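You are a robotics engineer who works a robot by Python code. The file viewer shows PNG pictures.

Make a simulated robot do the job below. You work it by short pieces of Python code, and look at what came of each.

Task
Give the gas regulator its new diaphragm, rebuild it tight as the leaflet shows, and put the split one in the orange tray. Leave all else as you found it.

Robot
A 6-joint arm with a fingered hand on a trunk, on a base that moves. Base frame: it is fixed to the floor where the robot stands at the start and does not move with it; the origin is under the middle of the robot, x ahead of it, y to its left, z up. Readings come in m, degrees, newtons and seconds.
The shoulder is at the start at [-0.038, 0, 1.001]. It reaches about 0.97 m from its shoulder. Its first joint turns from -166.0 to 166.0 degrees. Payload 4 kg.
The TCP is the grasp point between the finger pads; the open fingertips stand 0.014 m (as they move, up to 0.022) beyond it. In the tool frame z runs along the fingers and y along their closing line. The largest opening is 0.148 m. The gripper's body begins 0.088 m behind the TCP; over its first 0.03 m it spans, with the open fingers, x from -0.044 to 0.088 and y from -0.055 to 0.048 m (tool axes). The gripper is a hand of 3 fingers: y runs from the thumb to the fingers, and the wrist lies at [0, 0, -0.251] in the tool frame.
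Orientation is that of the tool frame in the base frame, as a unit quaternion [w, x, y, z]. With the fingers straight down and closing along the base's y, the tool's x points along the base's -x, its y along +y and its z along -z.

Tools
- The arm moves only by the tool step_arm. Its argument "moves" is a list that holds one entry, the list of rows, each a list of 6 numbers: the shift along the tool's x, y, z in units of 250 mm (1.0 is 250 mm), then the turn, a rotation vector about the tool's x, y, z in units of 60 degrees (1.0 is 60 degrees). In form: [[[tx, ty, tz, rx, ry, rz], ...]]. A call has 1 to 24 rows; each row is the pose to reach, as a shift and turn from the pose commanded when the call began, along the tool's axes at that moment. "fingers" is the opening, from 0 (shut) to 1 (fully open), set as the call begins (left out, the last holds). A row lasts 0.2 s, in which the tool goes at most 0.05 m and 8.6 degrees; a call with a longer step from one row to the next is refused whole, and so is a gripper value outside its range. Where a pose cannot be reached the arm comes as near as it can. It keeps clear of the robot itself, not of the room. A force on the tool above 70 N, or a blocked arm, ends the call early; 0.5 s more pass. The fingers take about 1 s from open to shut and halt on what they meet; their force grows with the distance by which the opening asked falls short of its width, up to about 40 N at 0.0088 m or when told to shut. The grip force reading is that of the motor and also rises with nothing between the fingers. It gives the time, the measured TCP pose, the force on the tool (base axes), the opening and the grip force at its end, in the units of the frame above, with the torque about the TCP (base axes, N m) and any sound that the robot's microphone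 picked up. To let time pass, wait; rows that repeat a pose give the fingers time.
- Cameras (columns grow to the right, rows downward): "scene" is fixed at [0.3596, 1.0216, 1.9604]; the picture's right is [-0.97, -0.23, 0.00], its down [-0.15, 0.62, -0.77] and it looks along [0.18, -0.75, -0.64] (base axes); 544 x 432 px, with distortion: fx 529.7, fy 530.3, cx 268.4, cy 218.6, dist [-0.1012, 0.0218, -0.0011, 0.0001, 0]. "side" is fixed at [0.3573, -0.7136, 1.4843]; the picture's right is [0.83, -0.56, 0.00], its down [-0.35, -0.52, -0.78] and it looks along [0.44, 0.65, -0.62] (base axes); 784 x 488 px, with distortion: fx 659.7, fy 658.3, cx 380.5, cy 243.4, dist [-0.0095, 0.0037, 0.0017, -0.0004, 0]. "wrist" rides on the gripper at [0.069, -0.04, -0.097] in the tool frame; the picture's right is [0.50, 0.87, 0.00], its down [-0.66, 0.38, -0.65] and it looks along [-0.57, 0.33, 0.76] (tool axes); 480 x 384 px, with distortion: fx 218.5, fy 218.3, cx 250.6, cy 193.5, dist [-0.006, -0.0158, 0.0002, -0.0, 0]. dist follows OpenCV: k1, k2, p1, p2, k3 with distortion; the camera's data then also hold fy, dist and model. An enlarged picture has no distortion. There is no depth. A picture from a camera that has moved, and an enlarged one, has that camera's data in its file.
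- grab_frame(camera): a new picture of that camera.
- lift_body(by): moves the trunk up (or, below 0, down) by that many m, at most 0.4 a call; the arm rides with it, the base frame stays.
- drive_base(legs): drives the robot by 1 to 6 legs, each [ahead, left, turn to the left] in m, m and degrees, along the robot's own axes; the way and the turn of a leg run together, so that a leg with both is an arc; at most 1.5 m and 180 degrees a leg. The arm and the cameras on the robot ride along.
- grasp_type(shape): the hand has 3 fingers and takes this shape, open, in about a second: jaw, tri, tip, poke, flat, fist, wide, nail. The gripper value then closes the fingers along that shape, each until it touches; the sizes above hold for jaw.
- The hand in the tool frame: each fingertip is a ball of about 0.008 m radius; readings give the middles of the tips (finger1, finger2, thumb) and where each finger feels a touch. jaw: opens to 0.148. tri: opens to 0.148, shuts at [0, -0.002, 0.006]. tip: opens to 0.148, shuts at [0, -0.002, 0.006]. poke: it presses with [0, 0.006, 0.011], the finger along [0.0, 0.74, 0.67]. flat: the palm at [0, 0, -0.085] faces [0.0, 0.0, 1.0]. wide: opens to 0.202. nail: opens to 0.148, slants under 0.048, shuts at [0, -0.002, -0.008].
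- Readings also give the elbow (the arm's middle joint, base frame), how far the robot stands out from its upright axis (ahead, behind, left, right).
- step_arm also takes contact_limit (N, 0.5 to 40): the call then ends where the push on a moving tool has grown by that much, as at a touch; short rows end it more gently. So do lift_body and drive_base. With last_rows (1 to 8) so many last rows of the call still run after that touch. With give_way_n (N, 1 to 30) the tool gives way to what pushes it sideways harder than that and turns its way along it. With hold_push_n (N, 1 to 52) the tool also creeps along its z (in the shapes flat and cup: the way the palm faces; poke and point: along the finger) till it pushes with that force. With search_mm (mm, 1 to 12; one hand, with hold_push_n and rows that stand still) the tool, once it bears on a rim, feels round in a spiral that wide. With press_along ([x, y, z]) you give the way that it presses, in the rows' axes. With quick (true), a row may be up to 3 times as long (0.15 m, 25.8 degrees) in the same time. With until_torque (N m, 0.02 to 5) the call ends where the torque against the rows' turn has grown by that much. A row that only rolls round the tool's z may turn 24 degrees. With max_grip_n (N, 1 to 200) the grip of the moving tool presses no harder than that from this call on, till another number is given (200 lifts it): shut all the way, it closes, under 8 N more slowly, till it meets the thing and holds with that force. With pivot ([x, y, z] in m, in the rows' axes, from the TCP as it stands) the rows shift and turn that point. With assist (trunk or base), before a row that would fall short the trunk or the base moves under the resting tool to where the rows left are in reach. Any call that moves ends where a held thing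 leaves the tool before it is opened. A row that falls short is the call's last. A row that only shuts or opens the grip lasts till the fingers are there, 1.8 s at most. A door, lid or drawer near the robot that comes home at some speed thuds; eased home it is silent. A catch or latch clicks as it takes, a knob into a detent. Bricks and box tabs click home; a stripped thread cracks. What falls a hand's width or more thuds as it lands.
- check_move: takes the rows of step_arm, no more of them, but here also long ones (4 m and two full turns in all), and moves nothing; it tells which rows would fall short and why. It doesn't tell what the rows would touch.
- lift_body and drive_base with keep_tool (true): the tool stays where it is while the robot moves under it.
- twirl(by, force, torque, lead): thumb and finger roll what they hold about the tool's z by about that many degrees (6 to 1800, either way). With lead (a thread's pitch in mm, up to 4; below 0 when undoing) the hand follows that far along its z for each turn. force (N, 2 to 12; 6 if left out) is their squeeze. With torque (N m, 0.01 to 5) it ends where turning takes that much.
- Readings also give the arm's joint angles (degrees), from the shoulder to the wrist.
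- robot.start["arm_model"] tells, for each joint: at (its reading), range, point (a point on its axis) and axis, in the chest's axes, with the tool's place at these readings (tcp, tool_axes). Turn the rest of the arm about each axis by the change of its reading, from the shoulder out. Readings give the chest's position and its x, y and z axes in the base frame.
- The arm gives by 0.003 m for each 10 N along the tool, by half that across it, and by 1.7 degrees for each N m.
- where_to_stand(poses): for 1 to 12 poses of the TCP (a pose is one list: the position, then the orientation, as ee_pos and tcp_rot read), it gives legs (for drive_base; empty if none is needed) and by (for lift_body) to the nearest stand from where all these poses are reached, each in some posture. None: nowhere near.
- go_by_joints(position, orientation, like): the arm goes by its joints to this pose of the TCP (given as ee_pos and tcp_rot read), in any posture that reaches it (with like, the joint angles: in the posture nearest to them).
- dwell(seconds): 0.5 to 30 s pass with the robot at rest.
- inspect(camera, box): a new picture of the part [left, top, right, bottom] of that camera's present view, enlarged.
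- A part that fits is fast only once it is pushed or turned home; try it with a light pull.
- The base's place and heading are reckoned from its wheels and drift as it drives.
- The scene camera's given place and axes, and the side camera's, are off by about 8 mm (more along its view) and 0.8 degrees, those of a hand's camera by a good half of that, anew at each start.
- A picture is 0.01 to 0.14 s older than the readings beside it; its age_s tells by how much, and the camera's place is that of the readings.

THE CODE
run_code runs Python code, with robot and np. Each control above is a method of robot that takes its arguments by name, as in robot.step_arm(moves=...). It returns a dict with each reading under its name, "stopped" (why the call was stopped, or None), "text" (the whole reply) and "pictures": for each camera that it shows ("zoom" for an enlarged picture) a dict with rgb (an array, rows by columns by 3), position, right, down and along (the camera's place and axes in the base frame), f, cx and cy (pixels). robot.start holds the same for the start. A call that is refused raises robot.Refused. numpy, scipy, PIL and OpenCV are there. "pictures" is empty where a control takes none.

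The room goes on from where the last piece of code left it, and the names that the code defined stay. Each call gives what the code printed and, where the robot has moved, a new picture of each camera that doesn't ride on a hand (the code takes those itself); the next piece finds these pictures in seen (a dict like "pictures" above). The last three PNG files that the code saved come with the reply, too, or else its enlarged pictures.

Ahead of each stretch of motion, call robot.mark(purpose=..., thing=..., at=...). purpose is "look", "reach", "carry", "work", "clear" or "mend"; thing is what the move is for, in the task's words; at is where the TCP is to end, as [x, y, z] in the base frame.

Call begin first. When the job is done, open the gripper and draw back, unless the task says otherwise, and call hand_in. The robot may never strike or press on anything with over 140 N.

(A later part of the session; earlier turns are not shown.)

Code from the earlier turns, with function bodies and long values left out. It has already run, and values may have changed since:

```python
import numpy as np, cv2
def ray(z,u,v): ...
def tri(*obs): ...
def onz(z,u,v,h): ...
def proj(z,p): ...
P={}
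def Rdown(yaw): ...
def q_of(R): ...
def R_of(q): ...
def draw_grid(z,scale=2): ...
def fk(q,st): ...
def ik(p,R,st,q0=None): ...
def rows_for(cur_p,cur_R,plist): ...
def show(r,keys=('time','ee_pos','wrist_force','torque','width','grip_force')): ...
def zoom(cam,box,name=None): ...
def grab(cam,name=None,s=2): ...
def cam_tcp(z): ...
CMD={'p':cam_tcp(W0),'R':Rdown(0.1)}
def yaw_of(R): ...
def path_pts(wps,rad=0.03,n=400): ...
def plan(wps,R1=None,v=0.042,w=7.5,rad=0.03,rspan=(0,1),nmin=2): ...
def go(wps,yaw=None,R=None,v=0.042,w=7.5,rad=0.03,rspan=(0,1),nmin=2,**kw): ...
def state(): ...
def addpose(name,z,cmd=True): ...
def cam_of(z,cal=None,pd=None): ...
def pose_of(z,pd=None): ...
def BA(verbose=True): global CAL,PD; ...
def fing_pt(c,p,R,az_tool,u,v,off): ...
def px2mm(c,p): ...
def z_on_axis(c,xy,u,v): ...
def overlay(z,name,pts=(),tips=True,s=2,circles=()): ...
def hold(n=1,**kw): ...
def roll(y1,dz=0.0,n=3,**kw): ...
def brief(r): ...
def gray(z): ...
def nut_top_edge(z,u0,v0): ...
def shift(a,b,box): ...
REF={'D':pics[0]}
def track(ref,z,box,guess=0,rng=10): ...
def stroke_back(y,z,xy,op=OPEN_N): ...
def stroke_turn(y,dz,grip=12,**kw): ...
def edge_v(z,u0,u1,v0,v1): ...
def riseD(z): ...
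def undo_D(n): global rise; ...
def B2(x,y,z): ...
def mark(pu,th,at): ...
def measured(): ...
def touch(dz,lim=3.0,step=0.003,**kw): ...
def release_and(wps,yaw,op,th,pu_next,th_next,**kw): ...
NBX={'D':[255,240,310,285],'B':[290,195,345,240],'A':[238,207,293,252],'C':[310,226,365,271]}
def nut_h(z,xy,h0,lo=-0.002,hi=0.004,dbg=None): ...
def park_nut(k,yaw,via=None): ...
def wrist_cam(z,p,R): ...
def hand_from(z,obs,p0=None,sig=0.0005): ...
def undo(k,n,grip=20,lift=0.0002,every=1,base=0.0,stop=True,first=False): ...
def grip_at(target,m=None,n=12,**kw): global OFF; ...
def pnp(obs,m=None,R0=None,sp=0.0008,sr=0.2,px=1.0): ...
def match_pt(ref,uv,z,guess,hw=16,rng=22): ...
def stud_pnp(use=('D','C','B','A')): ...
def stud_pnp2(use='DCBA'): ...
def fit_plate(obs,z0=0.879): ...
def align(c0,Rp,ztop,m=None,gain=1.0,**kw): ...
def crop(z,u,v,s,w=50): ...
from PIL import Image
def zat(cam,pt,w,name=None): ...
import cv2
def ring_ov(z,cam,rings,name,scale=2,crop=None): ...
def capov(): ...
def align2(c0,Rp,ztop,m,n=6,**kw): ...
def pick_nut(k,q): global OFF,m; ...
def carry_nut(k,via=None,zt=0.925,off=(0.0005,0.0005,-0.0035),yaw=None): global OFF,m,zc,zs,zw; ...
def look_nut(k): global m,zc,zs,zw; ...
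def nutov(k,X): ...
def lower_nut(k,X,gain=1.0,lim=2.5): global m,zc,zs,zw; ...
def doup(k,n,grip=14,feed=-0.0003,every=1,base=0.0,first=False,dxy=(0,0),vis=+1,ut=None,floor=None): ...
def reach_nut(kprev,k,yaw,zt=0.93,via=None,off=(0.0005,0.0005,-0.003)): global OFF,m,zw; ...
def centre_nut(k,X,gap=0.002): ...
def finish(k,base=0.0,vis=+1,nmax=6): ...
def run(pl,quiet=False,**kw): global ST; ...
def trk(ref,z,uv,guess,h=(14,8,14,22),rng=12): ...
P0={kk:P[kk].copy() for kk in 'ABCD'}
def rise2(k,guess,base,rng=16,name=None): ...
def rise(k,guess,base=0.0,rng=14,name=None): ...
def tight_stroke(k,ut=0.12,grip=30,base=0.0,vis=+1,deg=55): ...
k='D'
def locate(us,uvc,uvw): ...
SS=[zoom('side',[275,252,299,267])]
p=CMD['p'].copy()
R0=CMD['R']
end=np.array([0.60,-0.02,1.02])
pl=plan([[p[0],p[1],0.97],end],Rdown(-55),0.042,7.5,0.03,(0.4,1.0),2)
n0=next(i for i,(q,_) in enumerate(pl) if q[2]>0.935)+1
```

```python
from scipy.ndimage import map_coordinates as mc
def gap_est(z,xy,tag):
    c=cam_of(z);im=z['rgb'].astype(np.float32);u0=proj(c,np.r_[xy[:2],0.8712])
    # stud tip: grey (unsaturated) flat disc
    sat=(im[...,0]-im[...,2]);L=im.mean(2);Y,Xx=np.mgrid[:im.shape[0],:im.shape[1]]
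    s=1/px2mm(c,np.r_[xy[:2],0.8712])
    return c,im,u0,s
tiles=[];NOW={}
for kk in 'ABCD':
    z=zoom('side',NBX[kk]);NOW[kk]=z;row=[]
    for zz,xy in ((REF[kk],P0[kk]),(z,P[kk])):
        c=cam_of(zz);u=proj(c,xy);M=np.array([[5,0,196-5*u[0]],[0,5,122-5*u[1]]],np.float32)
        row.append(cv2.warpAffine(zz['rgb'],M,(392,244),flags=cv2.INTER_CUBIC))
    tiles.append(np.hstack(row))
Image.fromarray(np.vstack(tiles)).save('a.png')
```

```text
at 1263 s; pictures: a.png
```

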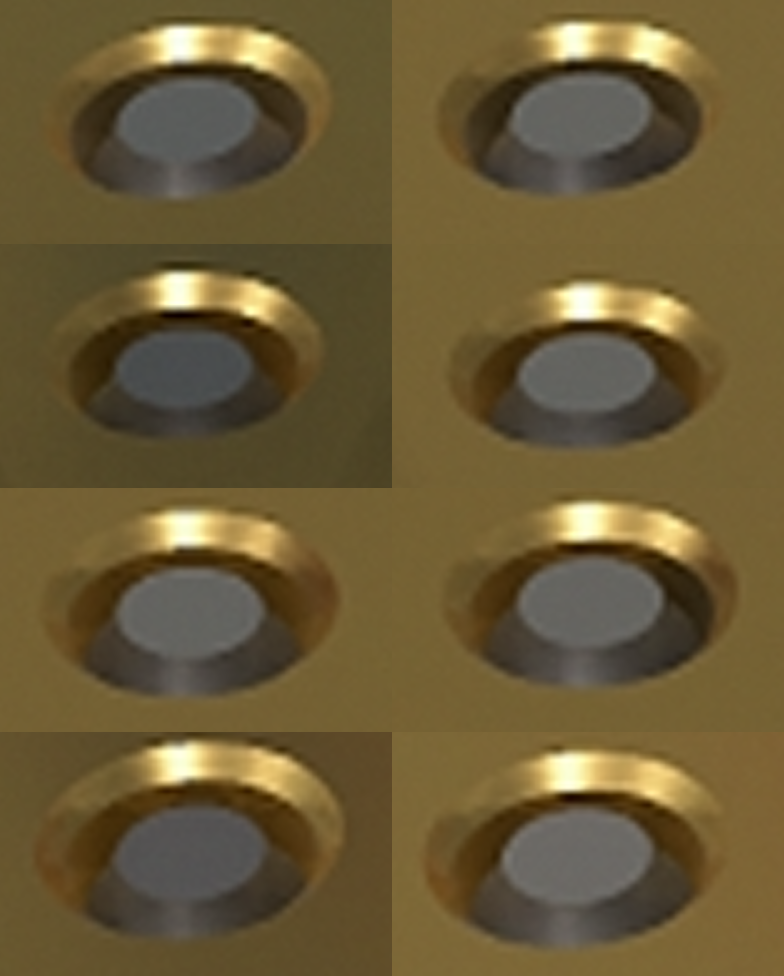

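```python
s0=robot.start['pictures']
a=grab('side');b=grab('scene')
Image.fromarray(np.vstack([s0['side']['rgb'],a['rgb']])).save('a.png')
Image.fromarray(np.hstack([s0['scene']['rgb'],b['rgb']])).save('b.png')
z=zoom('side',[380,285,580,435],'c.png')
```

```text
at 1263 s; pictures: a.png, b.png, c.png
```

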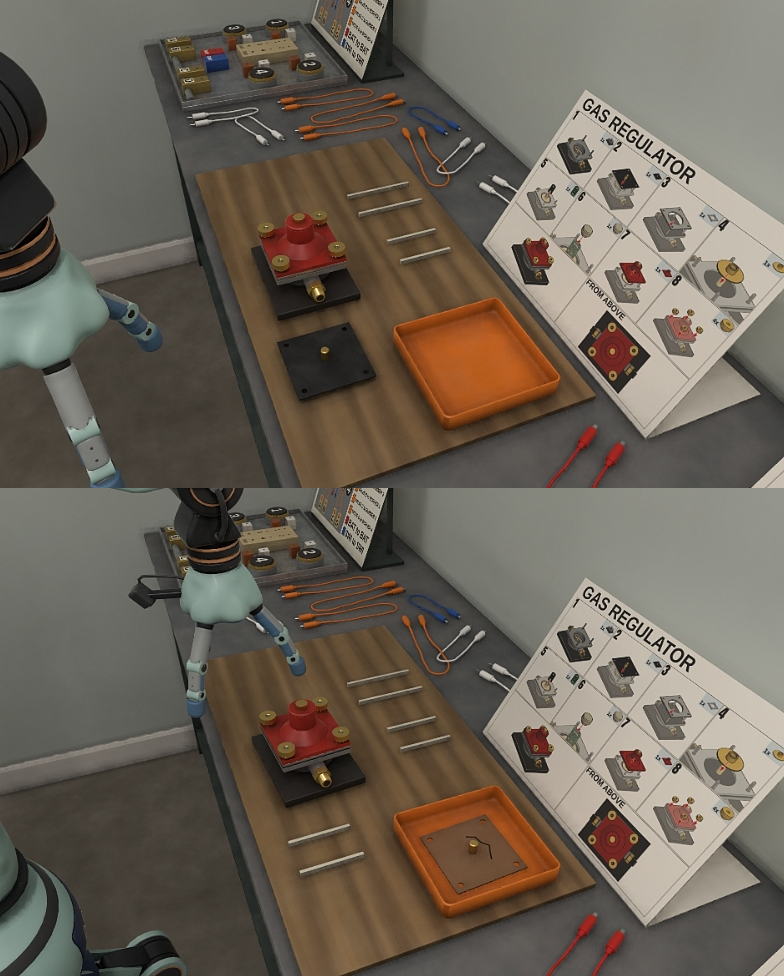

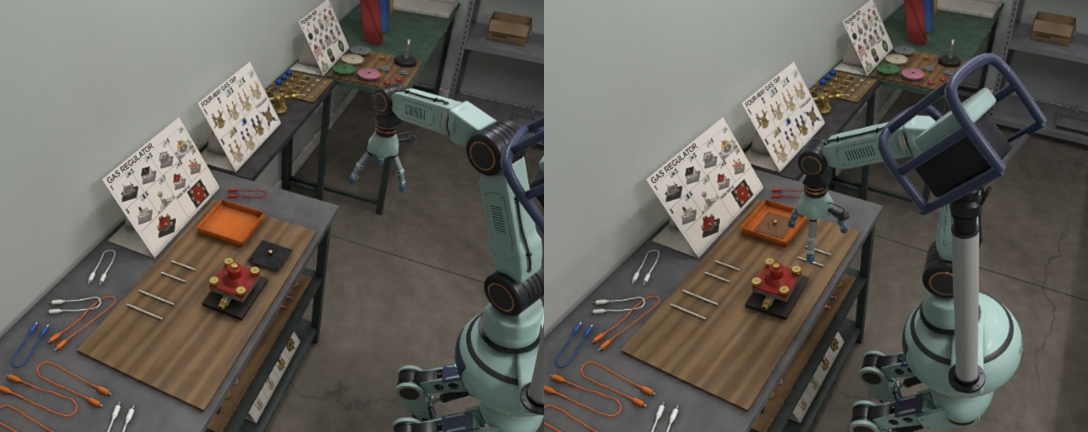

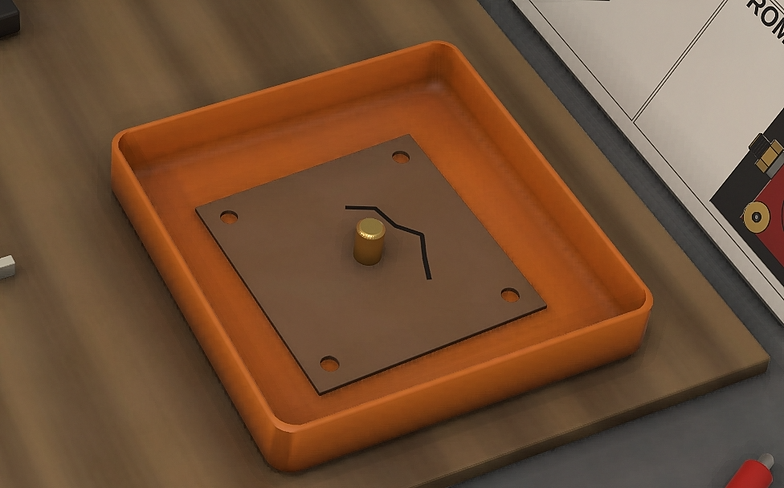

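Request:
hand_in()

```text
Handed in.
```

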